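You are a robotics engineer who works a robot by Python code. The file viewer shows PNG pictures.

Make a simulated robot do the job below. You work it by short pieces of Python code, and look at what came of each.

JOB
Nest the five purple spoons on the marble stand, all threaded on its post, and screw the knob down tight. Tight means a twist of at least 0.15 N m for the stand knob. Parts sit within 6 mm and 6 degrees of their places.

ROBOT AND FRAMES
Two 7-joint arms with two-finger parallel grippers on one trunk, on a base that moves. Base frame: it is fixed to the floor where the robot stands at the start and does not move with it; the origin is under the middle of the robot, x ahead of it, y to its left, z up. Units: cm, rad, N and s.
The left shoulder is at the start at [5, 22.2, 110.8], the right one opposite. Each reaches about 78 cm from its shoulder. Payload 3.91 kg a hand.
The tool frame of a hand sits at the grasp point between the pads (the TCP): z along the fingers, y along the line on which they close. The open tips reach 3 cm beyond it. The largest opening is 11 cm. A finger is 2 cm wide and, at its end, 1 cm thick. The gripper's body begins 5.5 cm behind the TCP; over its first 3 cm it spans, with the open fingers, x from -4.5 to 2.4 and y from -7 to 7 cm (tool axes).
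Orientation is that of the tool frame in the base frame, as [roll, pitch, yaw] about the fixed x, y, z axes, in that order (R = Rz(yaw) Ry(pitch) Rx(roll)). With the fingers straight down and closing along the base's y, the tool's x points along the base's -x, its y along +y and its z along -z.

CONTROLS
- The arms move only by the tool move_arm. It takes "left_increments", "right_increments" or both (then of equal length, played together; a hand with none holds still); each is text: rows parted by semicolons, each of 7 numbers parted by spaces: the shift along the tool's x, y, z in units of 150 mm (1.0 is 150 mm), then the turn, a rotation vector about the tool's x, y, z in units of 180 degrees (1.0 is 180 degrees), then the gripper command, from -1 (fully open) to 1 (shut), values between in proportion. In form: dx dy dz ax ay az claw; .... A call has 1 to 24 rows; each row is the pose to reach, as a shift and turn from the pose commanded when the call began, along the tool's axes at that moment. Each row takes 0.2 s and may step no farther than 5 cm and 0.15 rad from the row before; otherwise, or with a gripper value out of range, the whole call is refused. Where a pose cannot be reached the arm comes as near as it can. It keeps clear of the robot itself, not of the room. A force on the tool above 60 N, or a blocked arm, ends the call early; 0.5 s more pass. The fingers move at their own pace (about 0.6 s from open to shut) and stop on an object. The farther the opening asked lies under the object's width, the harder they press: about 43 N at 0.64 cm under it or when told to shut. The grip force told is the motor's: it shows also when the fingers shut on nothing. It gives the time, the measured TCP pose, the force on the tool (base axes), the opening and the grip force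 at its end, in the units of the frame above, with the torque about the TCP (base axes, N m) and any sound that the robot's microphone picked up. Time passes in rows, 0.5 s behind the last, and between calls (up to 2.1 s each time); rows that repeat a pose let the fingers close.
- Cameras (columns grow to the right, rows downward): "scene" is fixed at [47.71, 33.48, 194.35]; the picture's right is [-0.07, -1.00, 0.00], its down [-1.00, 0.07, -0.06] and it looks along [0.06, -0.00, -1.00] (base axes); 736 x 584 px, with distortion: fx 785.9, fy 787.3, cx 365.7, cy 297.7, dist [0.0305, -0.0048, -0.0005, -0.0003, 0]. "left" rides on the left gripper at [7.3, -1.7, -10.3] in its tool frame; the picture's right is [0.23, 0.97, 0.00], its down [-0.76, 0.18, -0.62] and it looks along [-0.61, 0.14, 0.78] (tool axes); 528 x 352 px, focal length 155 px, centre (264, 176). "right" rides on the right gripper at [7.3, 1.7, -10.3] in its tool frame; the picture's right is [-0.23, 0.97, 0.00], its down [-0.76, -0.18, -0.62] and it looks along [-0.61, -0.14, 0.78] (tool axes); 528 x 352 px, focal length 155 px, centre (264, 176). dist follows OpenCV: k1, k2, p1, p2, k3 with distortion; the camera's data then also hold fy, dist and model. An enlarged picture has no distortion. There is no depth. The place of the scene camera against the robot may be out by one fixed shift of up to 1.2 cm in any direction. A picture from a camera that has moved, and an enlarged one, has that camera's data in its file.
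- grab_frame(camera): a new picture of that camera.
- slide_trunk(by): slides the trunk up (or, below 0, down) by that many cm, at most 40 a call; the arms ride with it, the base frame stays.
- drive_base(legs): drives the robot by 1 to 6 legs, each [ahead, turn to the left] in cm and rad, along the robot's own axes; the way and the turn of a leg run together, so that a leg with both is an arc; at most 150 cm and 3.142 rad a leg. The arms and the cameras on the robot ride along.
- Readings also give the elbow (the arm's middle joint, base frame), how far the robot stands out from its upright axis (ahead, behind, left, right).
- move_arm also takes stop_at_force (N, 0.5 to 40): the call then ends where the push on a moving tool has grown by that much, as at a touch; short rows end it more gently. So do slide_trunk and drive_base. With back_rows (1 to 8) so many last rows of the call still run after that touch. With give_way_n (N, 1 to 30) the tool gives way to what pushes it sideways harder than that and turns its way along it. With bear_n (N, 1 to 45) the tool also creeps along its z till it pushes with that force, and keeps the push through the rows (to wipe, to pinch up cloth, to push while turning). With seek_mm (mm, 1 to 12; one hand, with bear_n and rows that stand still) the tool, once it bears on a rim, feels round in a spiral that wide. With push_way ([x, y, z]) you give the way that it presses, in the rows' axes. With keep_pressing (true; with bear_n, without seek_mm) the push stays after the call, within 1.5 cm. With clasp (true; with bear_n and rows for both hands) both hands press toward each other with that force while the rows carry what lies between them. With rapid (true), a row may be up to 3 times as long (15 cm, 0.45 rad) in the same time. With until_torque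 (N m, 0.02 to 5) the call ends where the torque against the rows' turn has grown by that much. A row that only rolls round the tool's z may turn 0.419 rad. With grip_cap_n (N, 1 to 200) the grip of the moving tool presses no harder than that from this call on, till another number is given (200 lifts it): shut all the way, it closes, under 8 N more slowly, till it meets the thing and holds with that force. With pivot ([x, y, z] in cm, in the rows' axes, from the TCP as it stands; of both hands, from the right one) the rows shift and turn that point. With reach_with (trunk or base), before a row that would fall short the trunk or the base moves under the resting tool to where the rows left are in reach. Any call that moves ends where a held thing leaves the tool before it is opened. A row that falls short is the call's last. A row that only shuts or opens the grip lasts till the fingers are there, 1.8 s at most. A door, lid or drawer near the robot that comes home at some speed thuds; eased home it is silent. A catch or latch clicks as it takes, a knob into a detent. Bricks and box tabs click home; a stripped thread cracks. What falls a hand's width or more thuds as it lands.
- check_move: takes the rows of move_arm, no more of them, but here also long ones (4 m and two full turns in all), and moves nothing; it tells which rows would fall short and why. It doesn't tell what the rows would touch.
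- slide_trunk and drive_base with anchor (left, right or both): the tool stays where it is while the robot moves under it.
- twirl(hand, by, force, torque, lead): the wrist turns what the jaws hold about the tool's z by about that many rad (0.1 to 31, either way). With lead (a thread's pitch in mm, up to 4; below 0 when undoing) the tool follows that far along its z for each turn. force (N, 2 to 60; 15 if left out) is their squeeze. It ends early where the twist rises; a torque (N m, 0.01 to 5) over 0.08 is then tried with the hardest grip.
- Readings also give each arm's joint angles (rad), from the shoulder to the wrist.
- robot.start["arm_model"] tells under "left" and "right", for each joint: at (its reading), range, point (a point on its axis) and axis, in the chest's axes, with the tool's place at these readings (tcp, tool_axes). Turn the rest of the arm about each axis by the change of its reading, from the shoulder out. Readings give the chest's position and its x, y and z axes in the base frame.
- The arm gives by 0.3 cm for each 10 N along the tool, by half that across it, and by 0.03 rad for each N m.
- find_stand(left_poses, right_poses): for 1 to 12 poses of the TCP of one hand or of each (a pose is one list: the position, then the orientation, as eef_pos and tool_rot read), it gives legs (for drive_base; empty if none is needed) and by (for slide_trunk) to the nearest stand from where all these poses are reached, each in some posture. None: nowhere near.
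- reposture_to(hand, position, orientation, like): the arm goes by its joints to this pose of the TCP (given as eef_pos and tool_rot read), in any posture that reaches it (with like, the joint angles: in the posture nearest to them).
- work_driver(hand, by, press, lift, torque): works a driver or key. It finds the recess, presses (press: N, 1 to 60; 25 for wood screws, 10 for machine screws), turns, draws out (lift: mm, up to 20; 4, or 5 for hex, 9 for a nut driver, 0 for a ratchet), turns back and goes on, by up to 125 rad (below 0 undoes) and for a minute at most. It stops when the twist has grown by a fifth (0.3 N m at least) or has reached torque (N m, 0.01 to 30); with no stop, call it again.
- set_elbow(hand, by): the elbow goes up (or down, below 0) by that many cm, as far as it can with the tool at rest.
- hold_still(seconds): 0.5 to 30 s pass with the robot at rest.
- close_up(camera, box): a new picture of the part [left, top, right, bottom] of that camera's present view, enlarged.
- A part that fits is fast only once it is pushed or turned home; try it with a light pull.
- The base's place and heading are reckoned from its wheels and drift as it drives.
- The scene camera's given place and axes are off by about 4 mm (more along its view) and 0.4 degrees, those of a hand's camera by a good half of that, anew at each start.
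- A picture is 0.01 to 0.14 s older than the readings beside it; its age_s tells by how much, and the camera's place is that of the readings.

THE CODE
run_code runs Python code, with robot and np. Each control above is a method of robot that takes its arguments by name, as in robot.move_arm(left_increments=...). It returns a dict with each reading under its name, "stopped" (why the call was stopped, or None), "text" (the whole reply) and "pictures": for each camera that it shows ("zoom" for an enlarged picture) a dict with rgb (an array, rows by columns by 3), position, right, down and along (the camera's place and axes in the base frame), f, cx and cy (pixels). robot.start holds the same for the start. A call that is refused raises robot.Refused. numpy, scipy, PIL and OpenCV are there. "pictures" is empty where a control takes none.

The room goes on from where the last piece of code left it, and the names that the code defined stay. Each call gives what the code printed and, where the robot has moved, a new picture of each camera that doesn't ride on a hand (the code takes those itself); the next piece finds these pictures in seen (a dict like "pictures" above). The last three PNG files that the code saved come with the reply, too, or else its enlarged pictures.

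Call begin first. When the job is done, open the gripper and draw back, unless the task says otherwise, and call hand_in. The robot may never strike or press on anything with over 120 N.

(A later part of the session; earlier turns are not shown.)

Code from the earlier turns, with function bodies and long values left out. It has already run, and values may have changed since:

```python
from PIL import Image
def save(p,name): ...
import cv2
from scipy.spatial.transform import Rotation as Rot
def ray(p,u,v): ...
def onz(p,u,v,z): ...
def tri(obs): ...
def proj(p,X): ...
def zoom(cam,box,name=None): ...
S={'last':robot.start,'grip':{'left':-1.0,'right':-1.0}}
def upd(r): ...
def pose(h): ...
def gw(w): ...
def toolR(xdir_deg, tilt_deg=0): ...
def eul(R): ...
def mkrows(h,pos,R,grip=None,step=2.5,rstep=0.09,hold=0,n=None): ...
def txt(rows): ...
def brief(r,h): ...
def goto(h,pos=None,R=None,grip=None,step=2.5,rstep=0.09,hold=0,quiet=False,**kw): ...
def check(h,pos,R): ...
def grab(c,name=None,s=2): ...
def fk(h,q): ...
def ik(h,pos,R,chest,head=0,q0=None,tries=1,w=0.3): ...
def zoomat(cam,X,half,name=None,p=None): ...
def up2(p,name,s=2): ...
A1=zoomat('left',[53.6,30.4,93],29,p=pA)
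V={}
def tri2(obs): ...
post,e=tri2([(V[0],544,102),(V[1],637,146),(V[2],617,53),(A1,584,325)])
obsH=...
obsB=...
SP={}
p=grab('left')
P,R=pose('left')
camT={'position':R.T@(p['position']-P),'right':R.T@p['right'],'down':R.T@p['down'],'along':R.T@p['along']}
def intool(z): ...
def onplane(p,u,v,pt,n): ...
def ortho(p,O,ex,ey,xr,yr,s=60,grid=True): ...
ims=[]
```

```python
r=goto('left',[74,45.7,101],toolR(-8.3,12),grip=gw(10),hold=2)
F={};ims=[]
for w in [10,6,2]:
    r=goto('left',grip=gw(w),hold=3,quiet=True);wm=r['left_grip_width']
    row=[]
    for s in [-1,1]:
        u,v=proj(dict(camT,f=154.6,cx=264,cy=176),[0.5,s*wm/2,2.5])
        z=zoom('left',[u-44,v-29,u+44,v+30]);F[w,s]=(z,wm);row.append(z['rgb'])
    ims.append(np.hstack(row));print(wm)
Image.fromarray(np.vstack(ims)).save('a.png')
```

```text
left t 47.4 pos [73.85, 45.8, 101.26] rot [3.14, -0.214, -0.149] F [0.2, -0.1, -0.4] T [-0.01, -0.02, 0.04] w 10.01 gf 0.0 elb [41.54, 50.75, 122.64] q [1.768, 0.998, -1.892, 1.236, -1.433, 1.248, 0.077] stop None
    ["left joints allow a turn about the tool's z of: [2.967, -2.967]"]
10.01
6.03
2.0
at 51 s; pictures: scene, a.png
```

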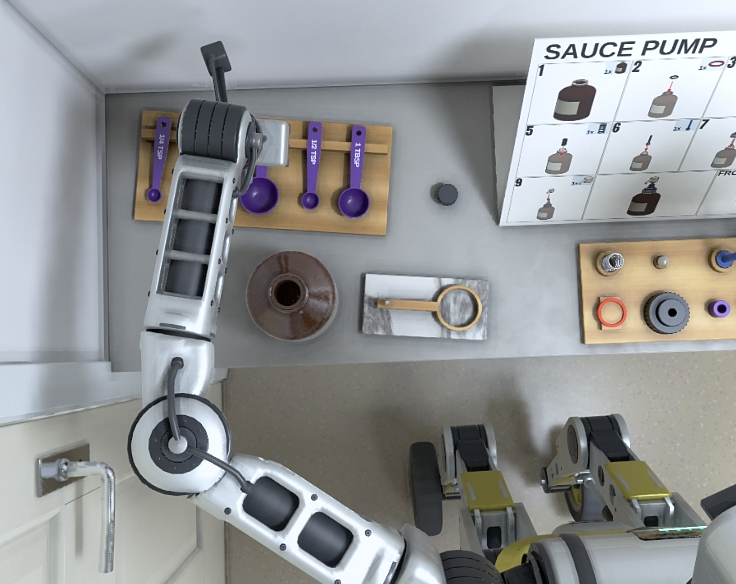

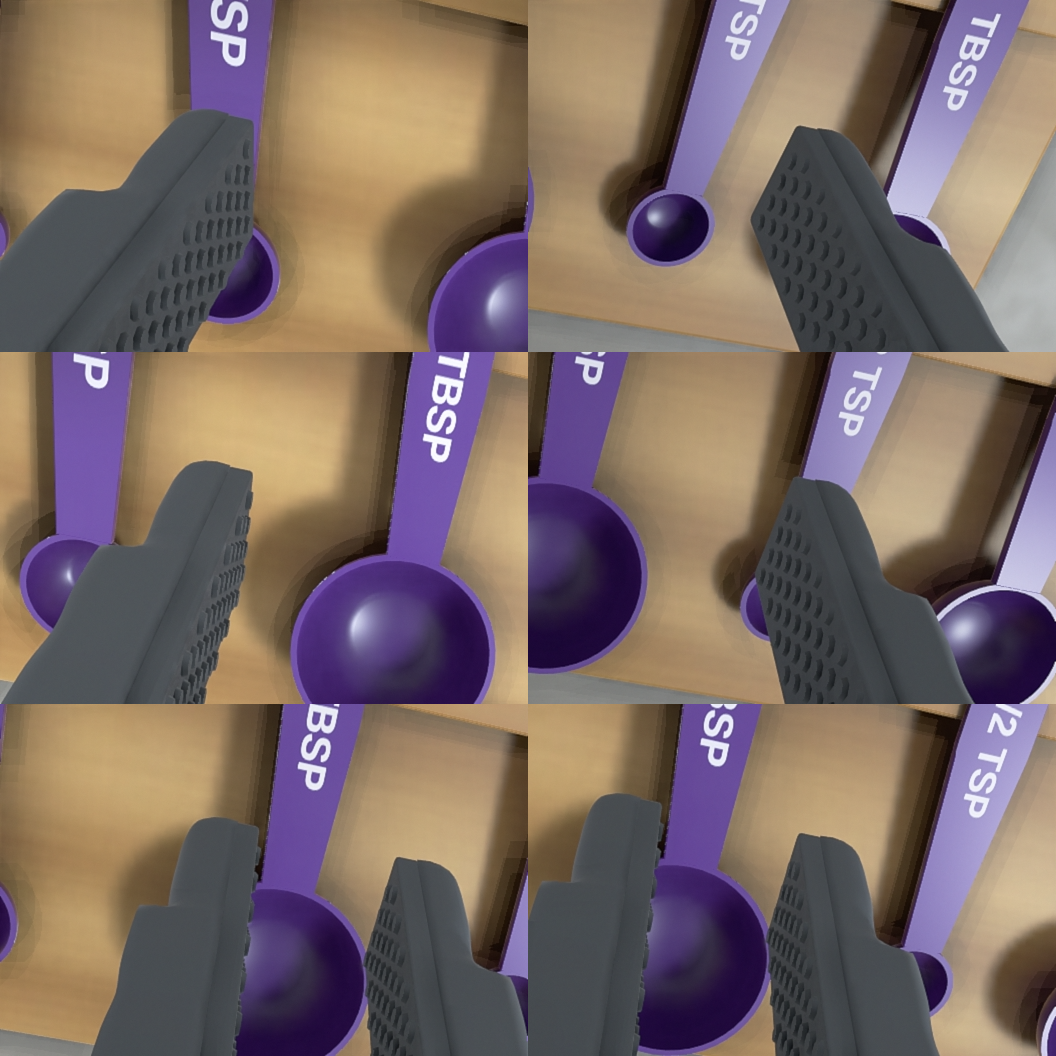

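```python
def fin(obs,s):
    o=[]
    for w,u,v in obs:
        z,wm=F[w,s];d=intool(z);d['position']=camT['position']-np.array([0,s*wm/2,0]);o.append((d,u,v))
    return tri(o)
print('L +x',fin([(10,253,121),(6,252,472-352),(2,258,827-704)],-1))
print('R +x',fin([(10,799-528,126),(6,796-528,478-352),(2,799-528,833-704)],1))
print('R -x',fin([(10,751-528,221),(6,756-528,577-352),(2,768-528,934-704)],1))
print(camT['position'])
```

```text
L +x (array([ 1.11, -0.27,  2.86]), [0.01, 0.01, 0.02])
R +x (array([ 1.17, -0.09,  2.76]), [0.01, 0.01, 0.0])
R -x (array([-0.78, -0.08,  2.78]), [0.0, 0.02, 0.02])
[  7.4   -1.68 -10.29]
at 51 s; pictures: none, as the robot has not moved
```

```python
r=upd(robot.hold_still(seconds=0.5));p=grab('left');P,R=pose('left')
old=camT['position'].copy()
camT={'position':R.T@(p['position']-P),'right':R.T@p['right'],'down':R.T@p['down'],'along':R.T@p['along']}
TIP=camT['position']+np.array([0.18,-0.18,2.8])-old
np.set_printoptions(precision=3,suppress=True)
print(camT,TIP)
def settle(h='left'): return upd(robot.hold_still(seconds=0.5))
def fine(h,pos,R,tol=0.05,it=3,**kw):
    for i in range(it):
        settle();P,Rm=pose(h)
        e=np.linalg.norm(P-pos);er=np.linalg.norm(Rot.from_matrix(Rm.T@R).as_rotvec())
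        if e<tol and er<0.005: break
        r=goto(h,pos,R,quiet=True,hold=1,**kw)
        if r['stopped']: break
    else: settle()
    P,Rm=pose(h);print('fine err',P-pos,Rot.from_matrix(Rm@R.T).as_rotvec(),'F',S['last'][h+'_wrist_force'])
def frame(H,B):
    ex=(B-H)/np.linalg.norm(B-H);ey=np.cross([0,0,-1],ex);ey/=np.linalg.norm(ey);return ex,ey
def grasp_pose(n,tilt,s=3.72,depth=0.5):
    H,B=SP[n];B=B-[0,0,.12];ex,ey=frame(H,B)
    R=toolR(np.degrees(np.arctan2(-ex[1],-ex[0])),tilt)
    tip=H+s*ex-[0,0,depth]
    return tip-R@TIP,R
def purple(im):
    im=im.astype(float);return (im[...,2]>im[...,1]*1.22+4)&(im[...,0]>im[...,1]*1.02)
Pg,Rg=grasp_pose('2T',10);print(Pg)
r=goto('left',Pg+[0,0,2.2],Rg,grip=gw(3.4),step=1.5)
fine('left',Pg+[0,0,2.2],Rg)
H,B=SP['2T'];ex,ey=frame(H,B)
z=zoomat('left',H+2*ex,40);up2(z,'a.png')
Image.fromarray(ortho(z,H,ex,ey,(-1.5,6),(-2,2),s=130)).save('b.png')
```

```text
{'position': array([  7.342,  -1.647, -10.155]), 'right': array([ 0.227,  0.974, -0.002]), 'down': array([-0.761,  0.176, -0.625]), 'along': array([-0.608,  0.143,  0.781])} [ 0.124 -0.144  2.935]
[74.99  45.484 93.067]
left t 52.6 pos [74.96, 45.43, 95.11] rot [-3.14, -0.174, -0.142] F [0.5, 0.2, -0.7] T [-0.01, 0.02, 0.0] w 3.4 gf 0.0 elb [43.6, 49.39, 120.39] q [1.623, 0.911, -1.895, 1.108, -1.419, 1.157, 0.042] stop None
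    ["left joints allow a turn about the tool's z of: [2.967, -2.967]"]
fine err [-0.03   0.036 -0.007] [ 0.002 -0.002  0.002] F [0.2, 0.2, 0.0]
at 54 s; pictures: scene, a.png, b.png
```

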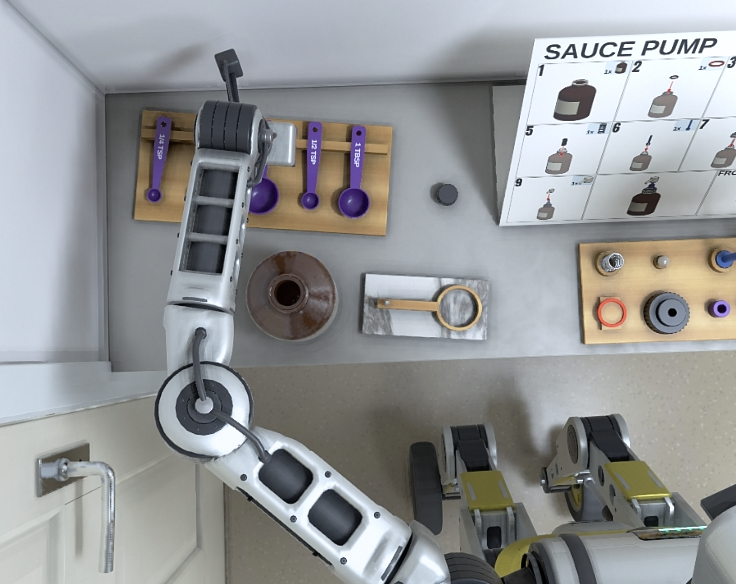

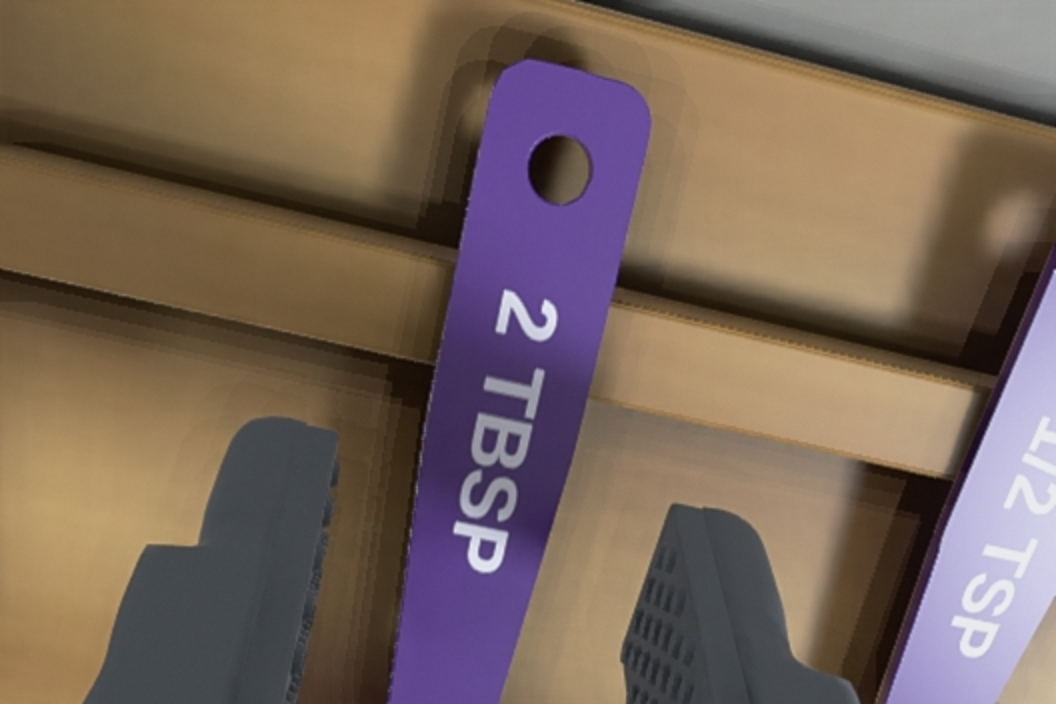

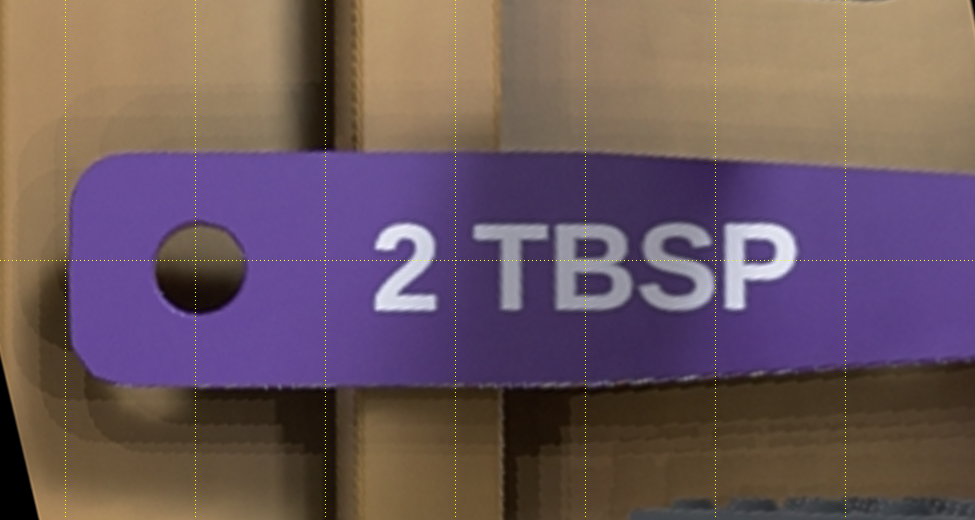

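```python
def rel(h,d,rv=(0,0,0),pivot=None,grip=None,n=None,step=1.0,hold=0,quiet=False,**kw):
    # shift d and turn rv in base axes, relative to the commanded pose
    P,R=pose(h);dp=R.T@np.array(d,float);w=R.T@np.array(rv,float)
    if n is None: n=max(1,int(np.ceil(max(np.linalg.norm(dp)/step,np.linalg.norm(w)/0.06))))
    g=S['grip'][h] if grip is None else grip
    rows=[list(dp*i/n/15)+list(w*i/n/np.pi)+[g] for i in range(1,n+1)];rows+=[rows[-1]]*hold
    if pivot is not None: kw['pivot']=[float(v) for v in pivot]
    r=upd(robot.move_arm(**{h+'_increments':txt(rows)},**kw));S['grip'][h]=g
    if not quiet or r['stopped']: brief(r,h)
    return r
r=rel('left',np.array([0,0,-2.2])+0.06*ey-0.06*ex,step=0.4,stop_at_force=4)
z=zoomat('left',H+2*ex,40);up2(z,'a.png')
```

```text
left t 55.7 pos [75.1, 45.54, 93.07] rot [-3.14, -0.174, -0.144] F [0.1, -0.5, -0.1] T [-0.01, 0.0, 0.0] w 3.4 gf 0.0 elb [44.23, 48.82, 119.11] q [1.576, 0.892, -1.894, 1.072, -1.417, 1.119, 0.026] stop None
    ["left joints allow a turn about the tool's z of: [2.967, -2.967]"]
at 56 s; pictures: scene, a.png
```

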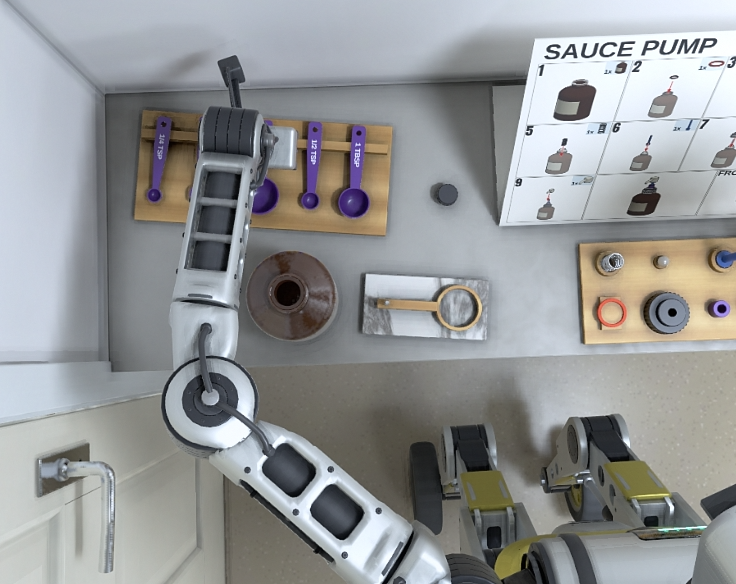

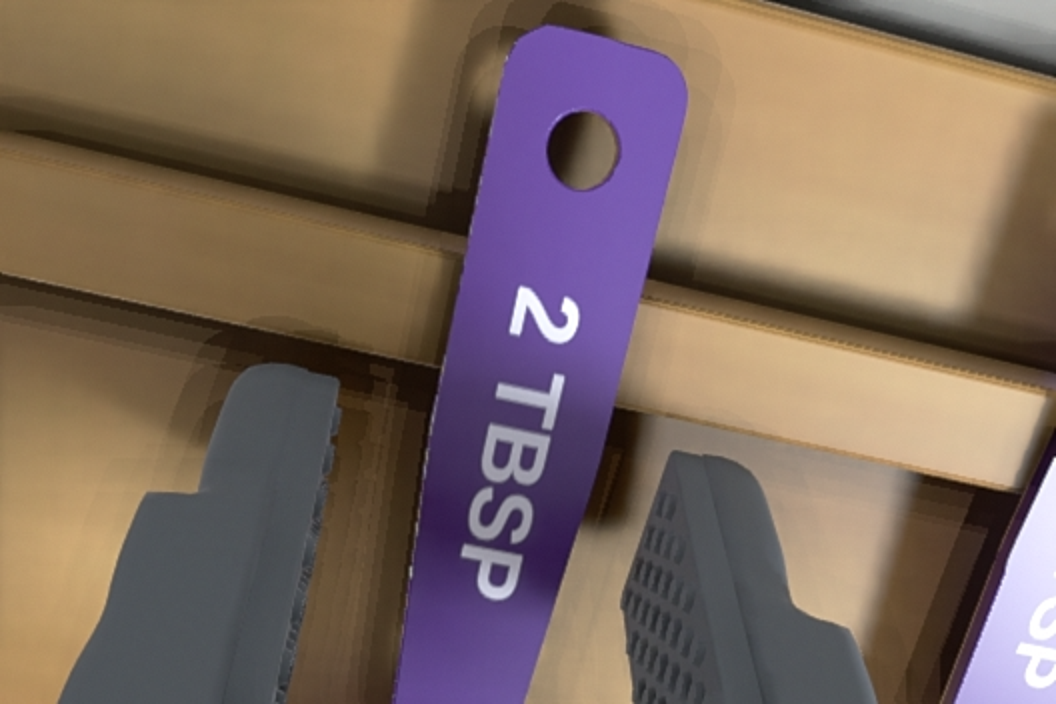

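```python
P,R=pose('left')
r=rel('left',0.08*R[:,1]-0.1*ex,quiet=True)
r=rel('left',[0,0,0],grip=1.0,grip_cap_n=25,hold=0)
z=zoomat('left',H+2*ex,40);up2(z,'a.png')
r=rel('left',[0,0,4],step=0.7,hold=1)
z=zoomat('left',H+[0,0,4]+4*ex,62);up2(z,'b.png')
```

```text
left t 57.4 pos [75.25, 45.41, 92.98] rot [-3.14, -0.174, -0.144] F [0.0, -0.1, -0.7] T [0.01, 0.02, -0.01] w 1.72 gf 22.4 elb [44.13, 48.5, 119.54] q [1.576, 0.89, -1.894, 1.07, -1.417, 1.119, 0.028] stop None
    ["left joints allow a turn about the tool's z of: [2.967, -2.967]"]
left t 58.9 pos [75.28, 45.48, 97.06] rot [-3.14, -0.174, -0.144] F [0.2, -0.2, 0.2] T [0.01, 0.02, -0.03] w 1.72 gf 22.0 elb [43.43, 48.99, 120.73] q [1.653, 0.909, -1.874, 1.103, -1.424, 1.206, 0.04] stop None
    ["left joints allow a turn about the tool's z of: [2.967, -2.967]"]
at 59 s; pictures: scene, a.png, b.png
```

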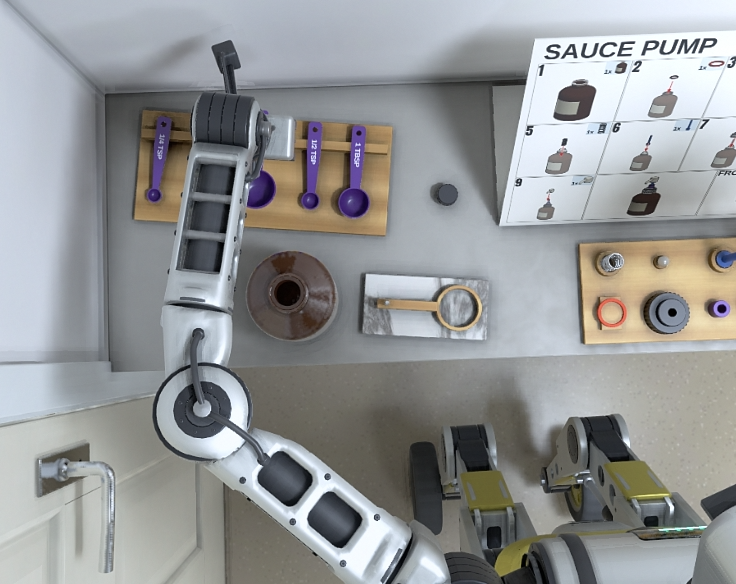

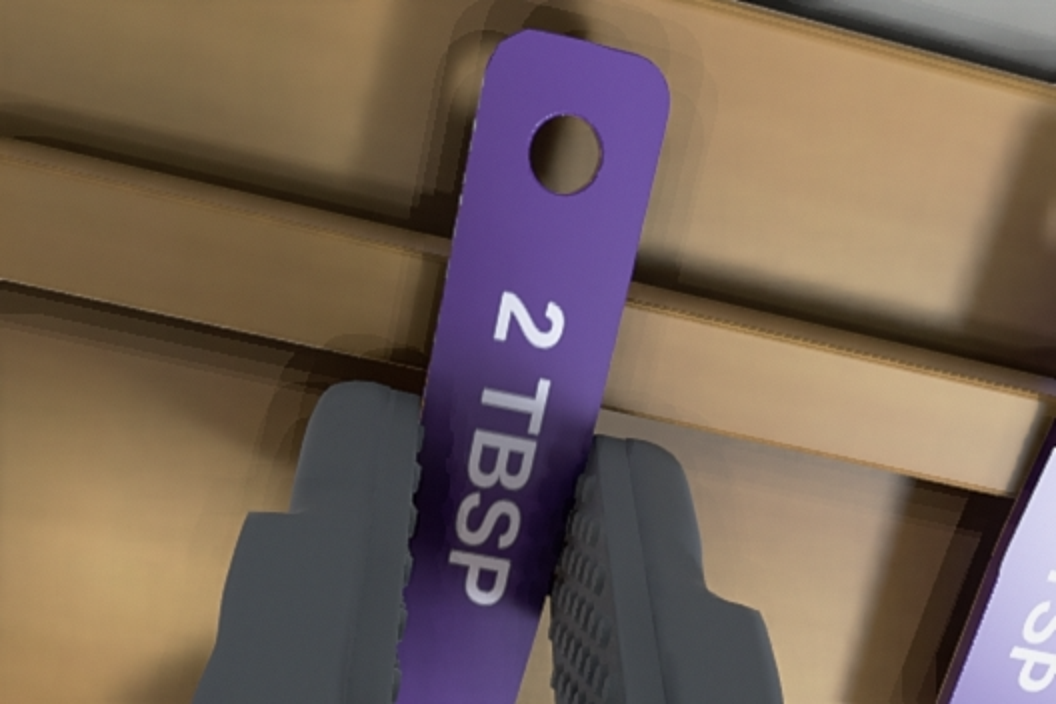

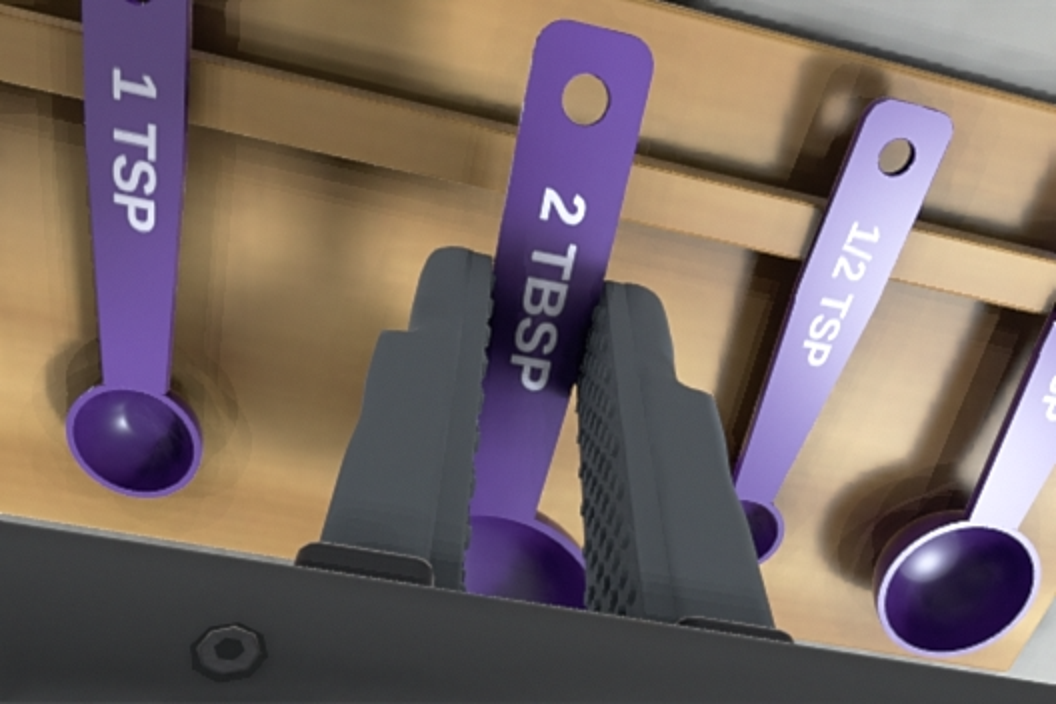

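```python
from scipy import ndimage as ndi
camT={'position':np.array([7.33,-1.7,-10.22]),'right':np.array([0.227,0.974,0.]),'down':np.array([-0.761,0.177,-0.624]),'along':np.array([-0.608,0.142,0.781])}
TIP=camT['position']+np.array([-7.22,1.50,13.09])
def toolpose(p):
    Rc=np.c_[p['right'],p['down'],p['along']];Rt=np.c_[camT['right'],camT['down'],camT['along']]
    U,_,Vt=np.linalg.svd(Rc@Rt.T);R=U@Vt;return p['position']-R@camT['position'],R
def tz(X,half,name=None):
    d=dict(camT,f=154.6,cx=264,cy=176);u,v=proj(d,X);hw=half*1.5
    z=zoom('left',[u-hw,v-half,u+hw,v+half])
    if name: up2(z,name)
    return z
def measure(z,O,ex,ey,name=None,xr=(-1.4,2.5)):
    s=130;im=ortho(z,O,ex,ey,xr,(-1.6,1.6),s=s,grid=False);m=purple(cv2.GaussianBlur(im,(0,0),1.2))
    lab,n=ndi.label(~m);c0=np.array([1.6*s,-xr[0]*s]);best=None
    for i in range(1,n+1):
        a=(lab==i).sum()
        if 0.15*s*s<a<0.6*s*s:
            c=np.array(ndi.center_of_mass(lab==i))
            if best is None or np.linalg.norm(c-c0)<np.linalg.norm(best[0]-c0): best=(c,a)
    if name: Image.fromarray(ortho(z,O,ex,ey,xr,(-1.6,1.6),s=200)).save(name)
    if best is None: print('no hole');return None
    c,a=best;dx,dy=(c[1]-c0[1])/s,(c[0]-c0[0])/s
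    mf=ndi.binary_fill_holes(m);xs=[];cs=[];ws=[]
    for x in np.arange(-0.3,1.2,0.1):
        col=mf[:,int(c[1]+x*s)];l,k=ndi.label(col);ii=np.nonzero(l==l[int(c[0])])[0]
        xs.append(x);cs.append((ii[0]+ii[-1])/2/s-1.6);ws.append(len(ii)/s)
    print('hole off %.3f %.3f dia %.3f width %.3f yaw %.2f'%(dx,dy,2*np.sqrt(a/np.pi)/s,np.median(ws),np.degrees(np.polyfit(xs,cs,1)[0])))
    return np.array(O)+dx*ex+dy*ey
HELD={}
def sethold(n,Pg,Rg):
    H,B=SP[n];ex,ey=frame(H,B-[0,0,.12])
    HELD.update(H=Rg.T@(H-Pg),ex=Rg.T@ex,ey=Rg.T@ey)
def inhand(name=None):
    z=tz(HELD['H']+0.8*HELD['ex'],29);d=intool(z);d['rgb']=z['rgb']
    X=measure(d,HELD['H'],HELD['ex'],HELD['ey'],name)
    if X is not None: HELD['H']=X
    print(HELD);return z
sethold('2T',np.array([75.25,45.45,93.03]),Rg)
z=inhand('a.png')
HEAD=82.4;post=np.array([54.07,30.78,94.19])
def placeR(pitch=0):
    a=np.radians(HEAD);ex=np.array([-np.cos(a),-np.sin(a),0]);ey=np.cross([0,0,-1],ex)
    ex=ex*np.cos(np.radians(pitch))+np.array([0,0,1])*np.sin(np.radians(pitch))
    return np.c_[ex,ey,np.cross(ex,ey)]@np.c_[HELD['ex'],HELD['ey'],np.cross(HELD['ex'],HELD['ey'])].T
Rp=placeR();print(eul(Rp))
r=goto('left',[72,42,106],Rg,step=2)
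r=goto('left',[66,28,106],Rg,step=2.5)
r=goto('left',[55,26,104],Rp,rstep=0.1)
Pp=post+[0,0,2.0]-Rp@HELD['H']
r=goto('left',Pp,Rp,step=1.5)
z=inhand('b.png');up2(z,'c.png')
```

```text
hole off -0.059 0.075 dia 0.699 width 1.800 yaw -0.52
{'H': array([ 3.583, -0.216,  3.432]), 'ex': array([-0.959,  0.   , -0.283]), 'ey': array([ 0., -1., -0.])}
[3.141592653589793, -0.28739067220289827, 1.4381513036433278]
left t 60.6 pos [72.11, 41.99, 106.01] rot [-3.139, -0.176, -0.144] F [0.5, 0.0, 0.3] T [0.02, -0.02, -0.01] w 1.72 gf 22.4 elb [41.15, 50.44, 124.5] q [1.918, 0.99, -1.92, 1.37, -1.414, 1.384, 0.216] stop None
    ["left joints allow a turn about the tool's z of: [3.142, -2.793]"]
left t 62.4 pos [65.62, 28.06, 106.27] rot [3.133, -0.169, -0.147] F [0.5, 0.4, -0.2] T [0.0, 0.0, -0.01] w 1.72 gf 22.0 elb [42.31, 49.4, 126.35] q [1.962, 0.916, -1.895, 1.815, -1.452, 1.375, 0.726] stop None
    ["left joints allow a turn about the tool's z of: [3.665, -2.269]"]
left t 66.0 pos [55.14, 25.89, 103.76] rot [3.134, -0.292, 1.44] F [0.4, -0.7, -0.2] T [-0.04, 0.0, 0.01] w 1.72 gf 22.4 elb [44.21, 46.86, 128.46] q [2.028, 0.799, -1.995, 2.149, -1.477, 1.595, 2.721] stop None
    ["left joints allow a turn about the tool's z of: [5.585, -0.349]"]
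left t 67.2 pos [53.75, 26.44, 98.5] rot [-3.138, -0.284, 1.437] F [0.3, -0.4, -0.6] T [0.01, 0.01, -0.02] w 1.72 gf 22.6 elb [44.49, 46.82, 126.23] q [1.936, 0.812, -2.082, 2.203, -1.607, 1.499, 2.784] stop None
    ["left joints allow a turn about the tool's z of: [5.76, -0.175]"]
hole off 0.000 -0.013 dia 0.705 width 1.792 yaw -0.80
{'H': array([ 3.583, -0.202,  3.432]), 'ex': array([-0.959,  0.   , -0.283]), 'ey': array([ 0., -1., -0.])}
at 67 s; pictures: scene, a.png, b.png, c.png
```

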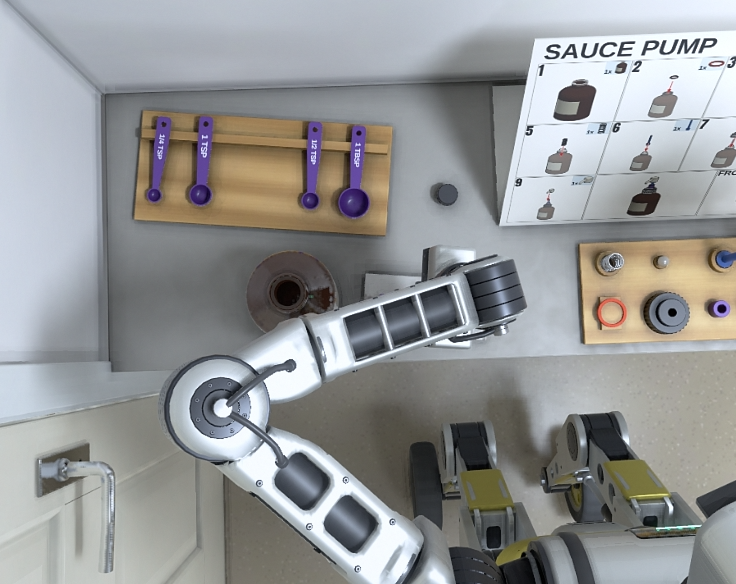

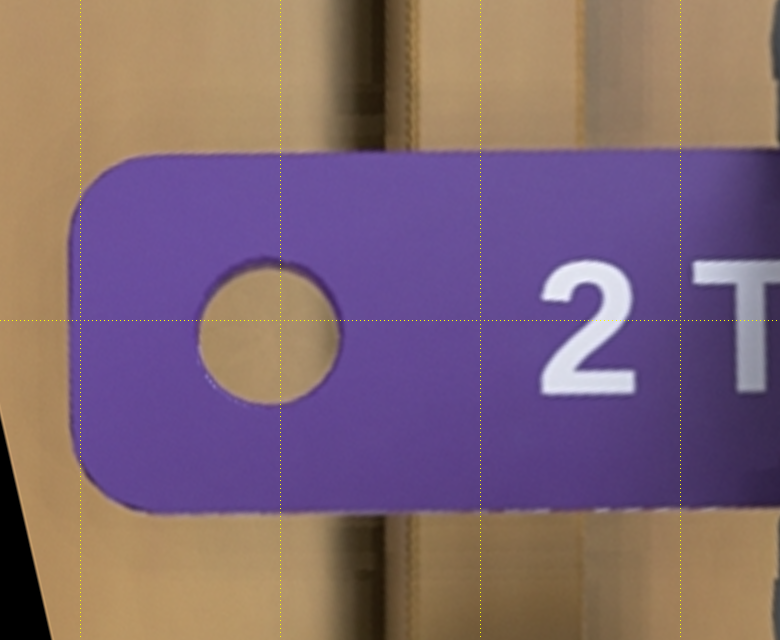

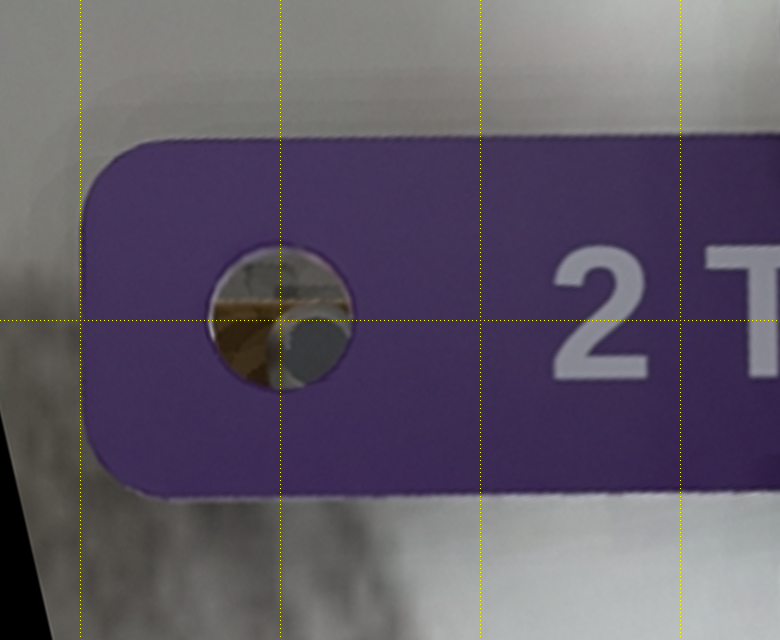

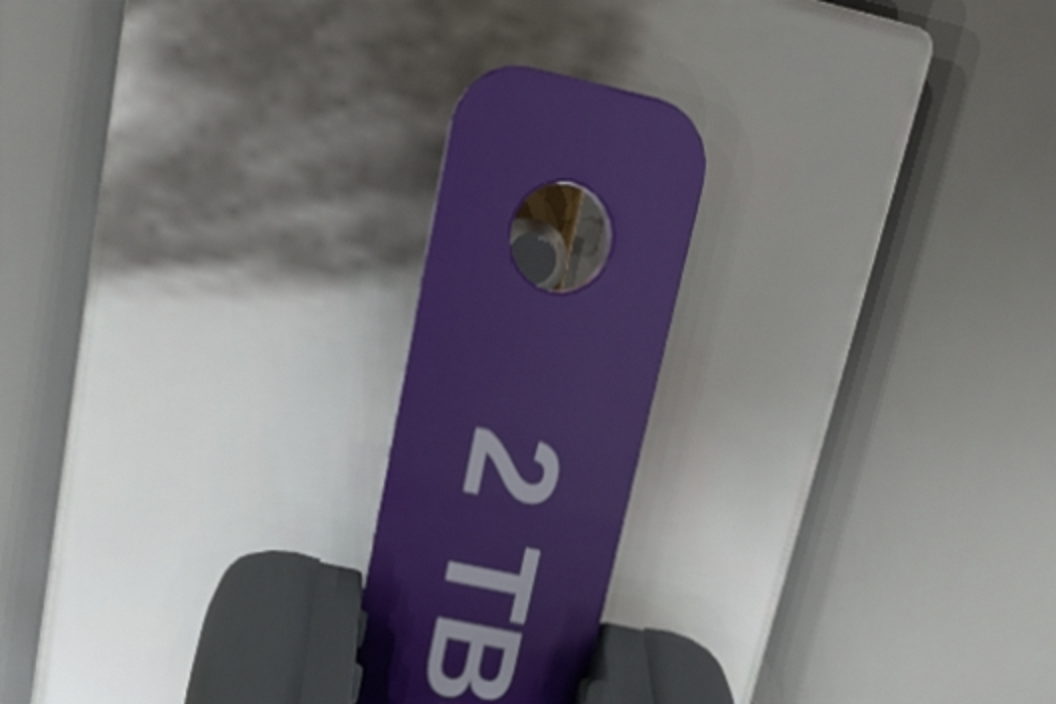

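```python
def holeworld(z):
    P,R=toolpose(z);return P+R@HELD['H']
def postoff(z,u,v):
    X=onz(z,u/2,v/2,post[2]);Hw=holeworld(z);print('post seen',X,'hole',Hw,'diff',X-Hw);return X-Hw
def look(name='a.png'):
    z=tz(HELD['H']+0.8*HELD['ex'],29);Hw=holeworld(z)
    O=np.array([Hw[0],Hw[1],post[2]]);s=300
    im=ortho(z,O,np.array([0,-1.,0]),np.array([-1.,0,0]),(-1,1),(-1,1),s=s,grid=False)
    im=np.clip((im/255.)**0.7*255,0,255).astype('u1').copy()
    cv2.circle(im,(s,s),int(0.2*s),(255,255,0),1);cv2.circle(im,(s,s),int(0.3*s),(0,255,0),1);cv2.drawMarker(im,(s,s),(255,0,0),0,14)
    big=cv2.resize(z['rgb'],(900,600),interpolation=cv2.INTER_CUBIC)
    Image.fromarray(np.hstack([im[:600,:600],big])).save(name);print('hole',Hw,'above post %.2f'%(Hw[2]-post[2]));return z
def off(u,v): return np.array([-(v-300)/300,-(u-300)/300,0])
d=postoff(z,538,256)
r=rel('left',d+[0,0,0.6],step=0.5,hold=1)
z=look()
```

```text
post seen [54.263 30.836 94.19 ] hole [54.212 30.99  96.202] diff [ 0.051 -0.154 -2.012]
left t 68.3 pos [53.82, 26.3, 97.03] rot [-3.138, -0.284, 1.437] F [0.3, 0.6, -0.8] T [0.0, -0.01, -0.05] w 1.72 gf 22.2 elb [45.2, 46.84, 125.32] q [1.899, 0.798, -2.096, 2.194, -1.644, 1.477, 2.801] stop None
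    ["left joints allow a turn about the tool's z of: [5.76, -0.175]"]
hole [54.244 30.584 94.659] above post 0.47
at 68 s; pictures: scene, a.png
```

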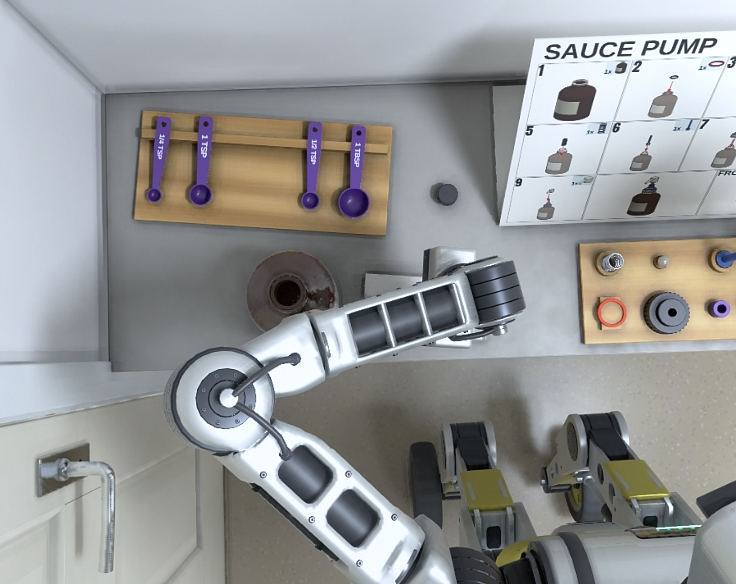

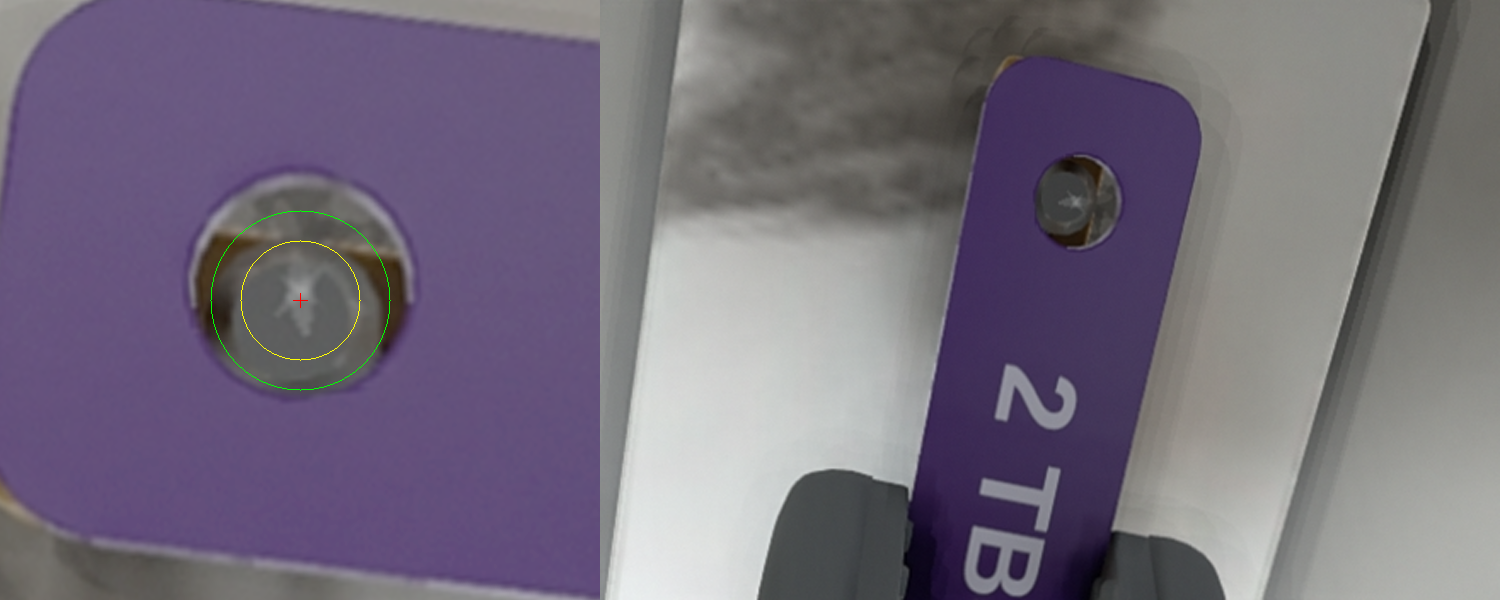

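```python
r=rel('left',off(300,318),quiet=True)
r=rel('left',[0,0,-1.3],step=0.2,stop_at_force=2.5)
z=look()
```

```text
left t 70.5 pos [53.74, 26.33, 95.82] rot [-3.138, -0.284, 1.437] F [0.3, 0.1, 1.2] T [-0.03, -0.01, -0.02] w 1.72 gf 22.1 elb [45.33, 46.65, 124.93] q [1.869, 0.792, -2.11, 2.19, -1.679, 1.457, 2.813] stop None
    ["left joints allow a turn about the tool's z of: [5.76, -0.175]"]
hole [54.022 30.793 93.539] above post -0.65
at 71 s; pictures: scene, a.png
```

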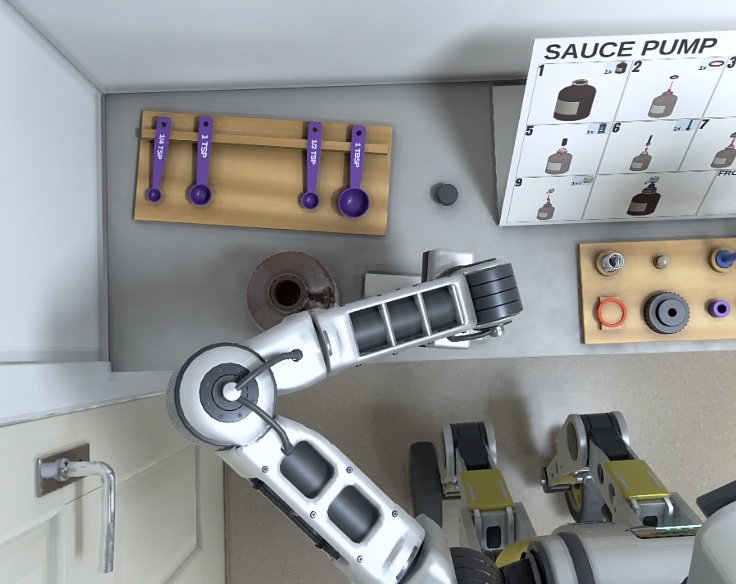

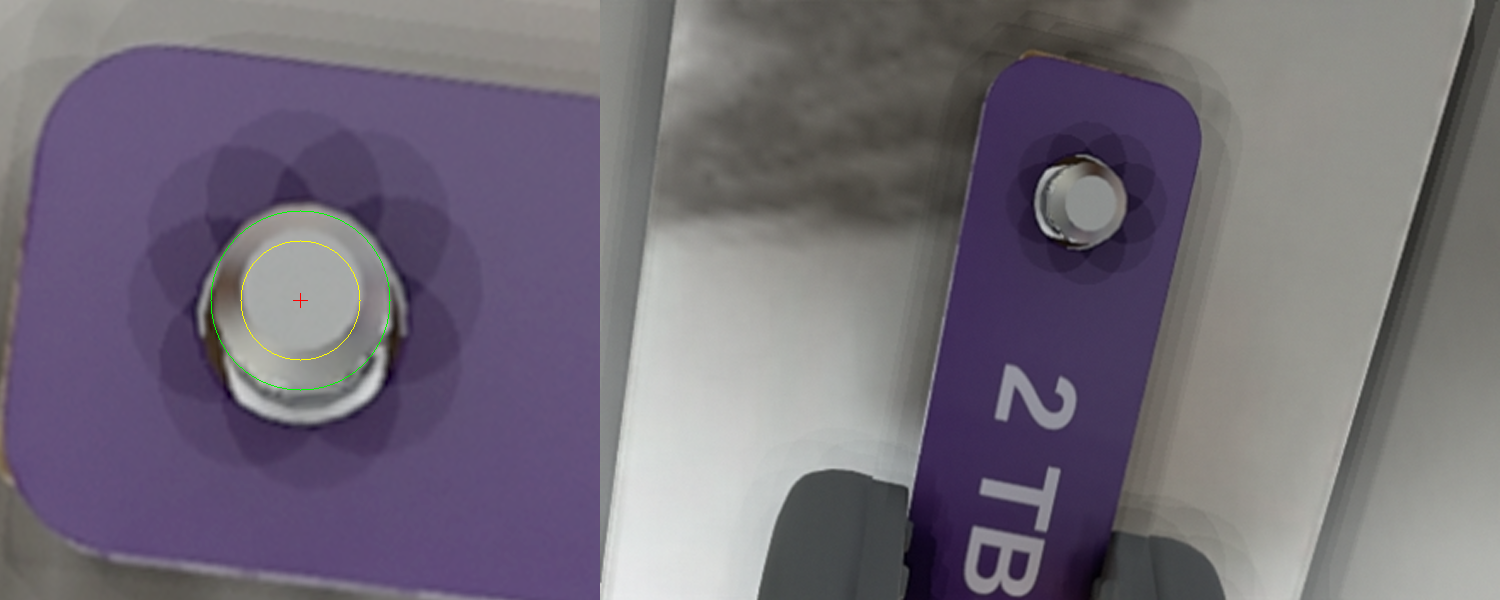

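```python
r=rel('left',[0,0,-1.5],step=0.25,stop_at_force=2.5)
if not r['stopped']: r=rel('left',[0,0,-0.7],step=0.07,stop_at_force=2.0)
z=tz(HELD['H']+3.5*HELD['ex'],60,'a.png');print(holeworld(z))
```

```text
left t 72.2 pos [53.76, 26.23, 94.26] rot [-3.138, -0.284, 1.437] F [0.0, 0.3, 0.5] T [-0.01, -0.03, -0.01] w 1.72 gf 21.9 elb [45.44, 46.51, 123.81] q [1.831, 0.782, -2.128, 2.18, -1.721, 1.435, 2.829] stop None
    ["left joints allow a turn about the tool's z of: [5.76, -0.175]"]
left t 73.5 pos [53.75, 26.4, 94.14] rot [-3.138, -0.286, 1.437] F [-0.7, 0.1, 1.5] T [0.04, 0.04, 0.02] w 1.72 gf 22.2 elb [45.64, 46.34, 123.67] q [1.827, 0.782, -2.128, 2.178, -1.724, 1.433, 2.829] stop stopped in row 4 (left hand): the force on the tool changed by as much as was asked; the commanded pose now lies on the row's line, as far along as the tool got
    ["left joints allow a turn about the tool's z of: [5.76, -0.175]", "stopped in row 4 (left hand): the force on the tool changed by as much as was asked; the commanded pose now lies on the row's line, as far along as the tool got"]
[54.127 30.661 91.848]
at 74 s; pictures: scene, a.png
```

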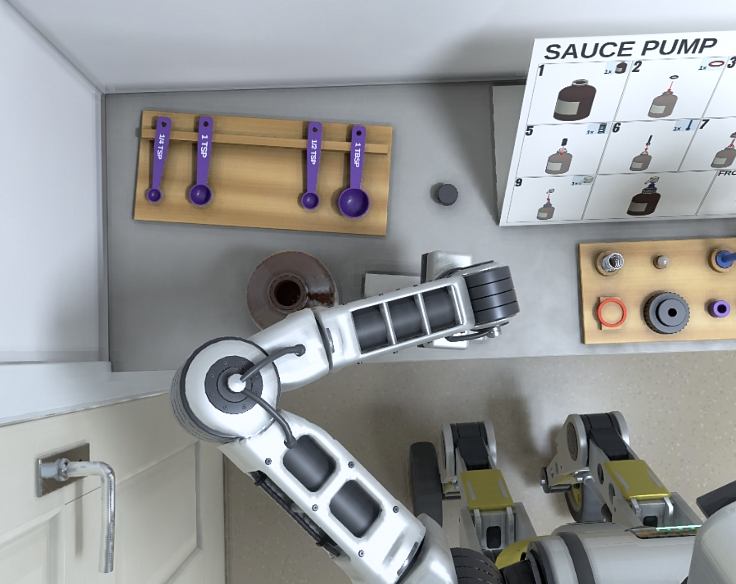

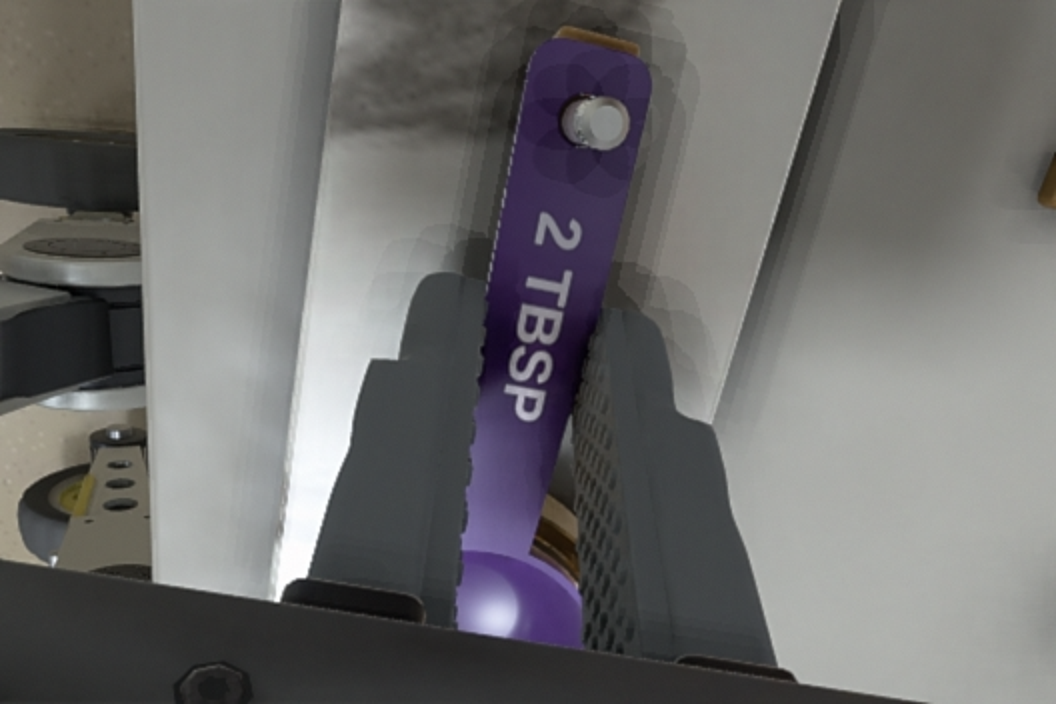

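```python
r=rel('left',[0,0,0],grip=gw(3.2))
r=rel('left',[0,0,5],step=1)
r=goto('left',[55.5,22,101],toolR(82.4,12),grip=gw(8),quiet=True)
pp=grab('left');z=zoomat('left',[53.3,25.5,91.6],62,p=pp);up2(z,'a.png')
a=np.radians(HEAD);sx=np.array([-np.cos(a),-np.sin(a),0]);sy=np.cross([0,0,-1],sx)
Image.fromarray(ortho(z,[post[0],post[1],91.65],sx,sy,(-2,13.5),(-4,4),s=65)).save('b.png')
```

```text
left t 74.1 pos [53.75, 26.39, 94.14] rot [-3.138, -0.286, 1.437] F [-0.2, 0.7, 0.6] T [0.05, 0.03, 0.04] w 3.21 gf 0.0 elb [45.64, 46.34, 123.67] q [1.827, 0.782, -2.128, 2.178, -1.724, 1.435, 2.829] stop None
    ["left joints allow a turn about the tool's z of: [5.76, -0.175]"]
left t 75.6 pos [53.73, 26.5, 99.14] rot [-3.138, -0.284, 1.437] F [0.9, 0.5, -0.3] T [0.01, 0.0, 0.03] w 3.21 gf 0.0 elb [44.51, 47.22, 126.16] q [1.93, 0.82, -2.047, 2.208, -1.595, 1.529, 2.782] stop None
    ["left joints allow a turn about the tool's z of: [5.76, -0.175]"]
at 77 s; pictures: scene, a.png, b.png
```

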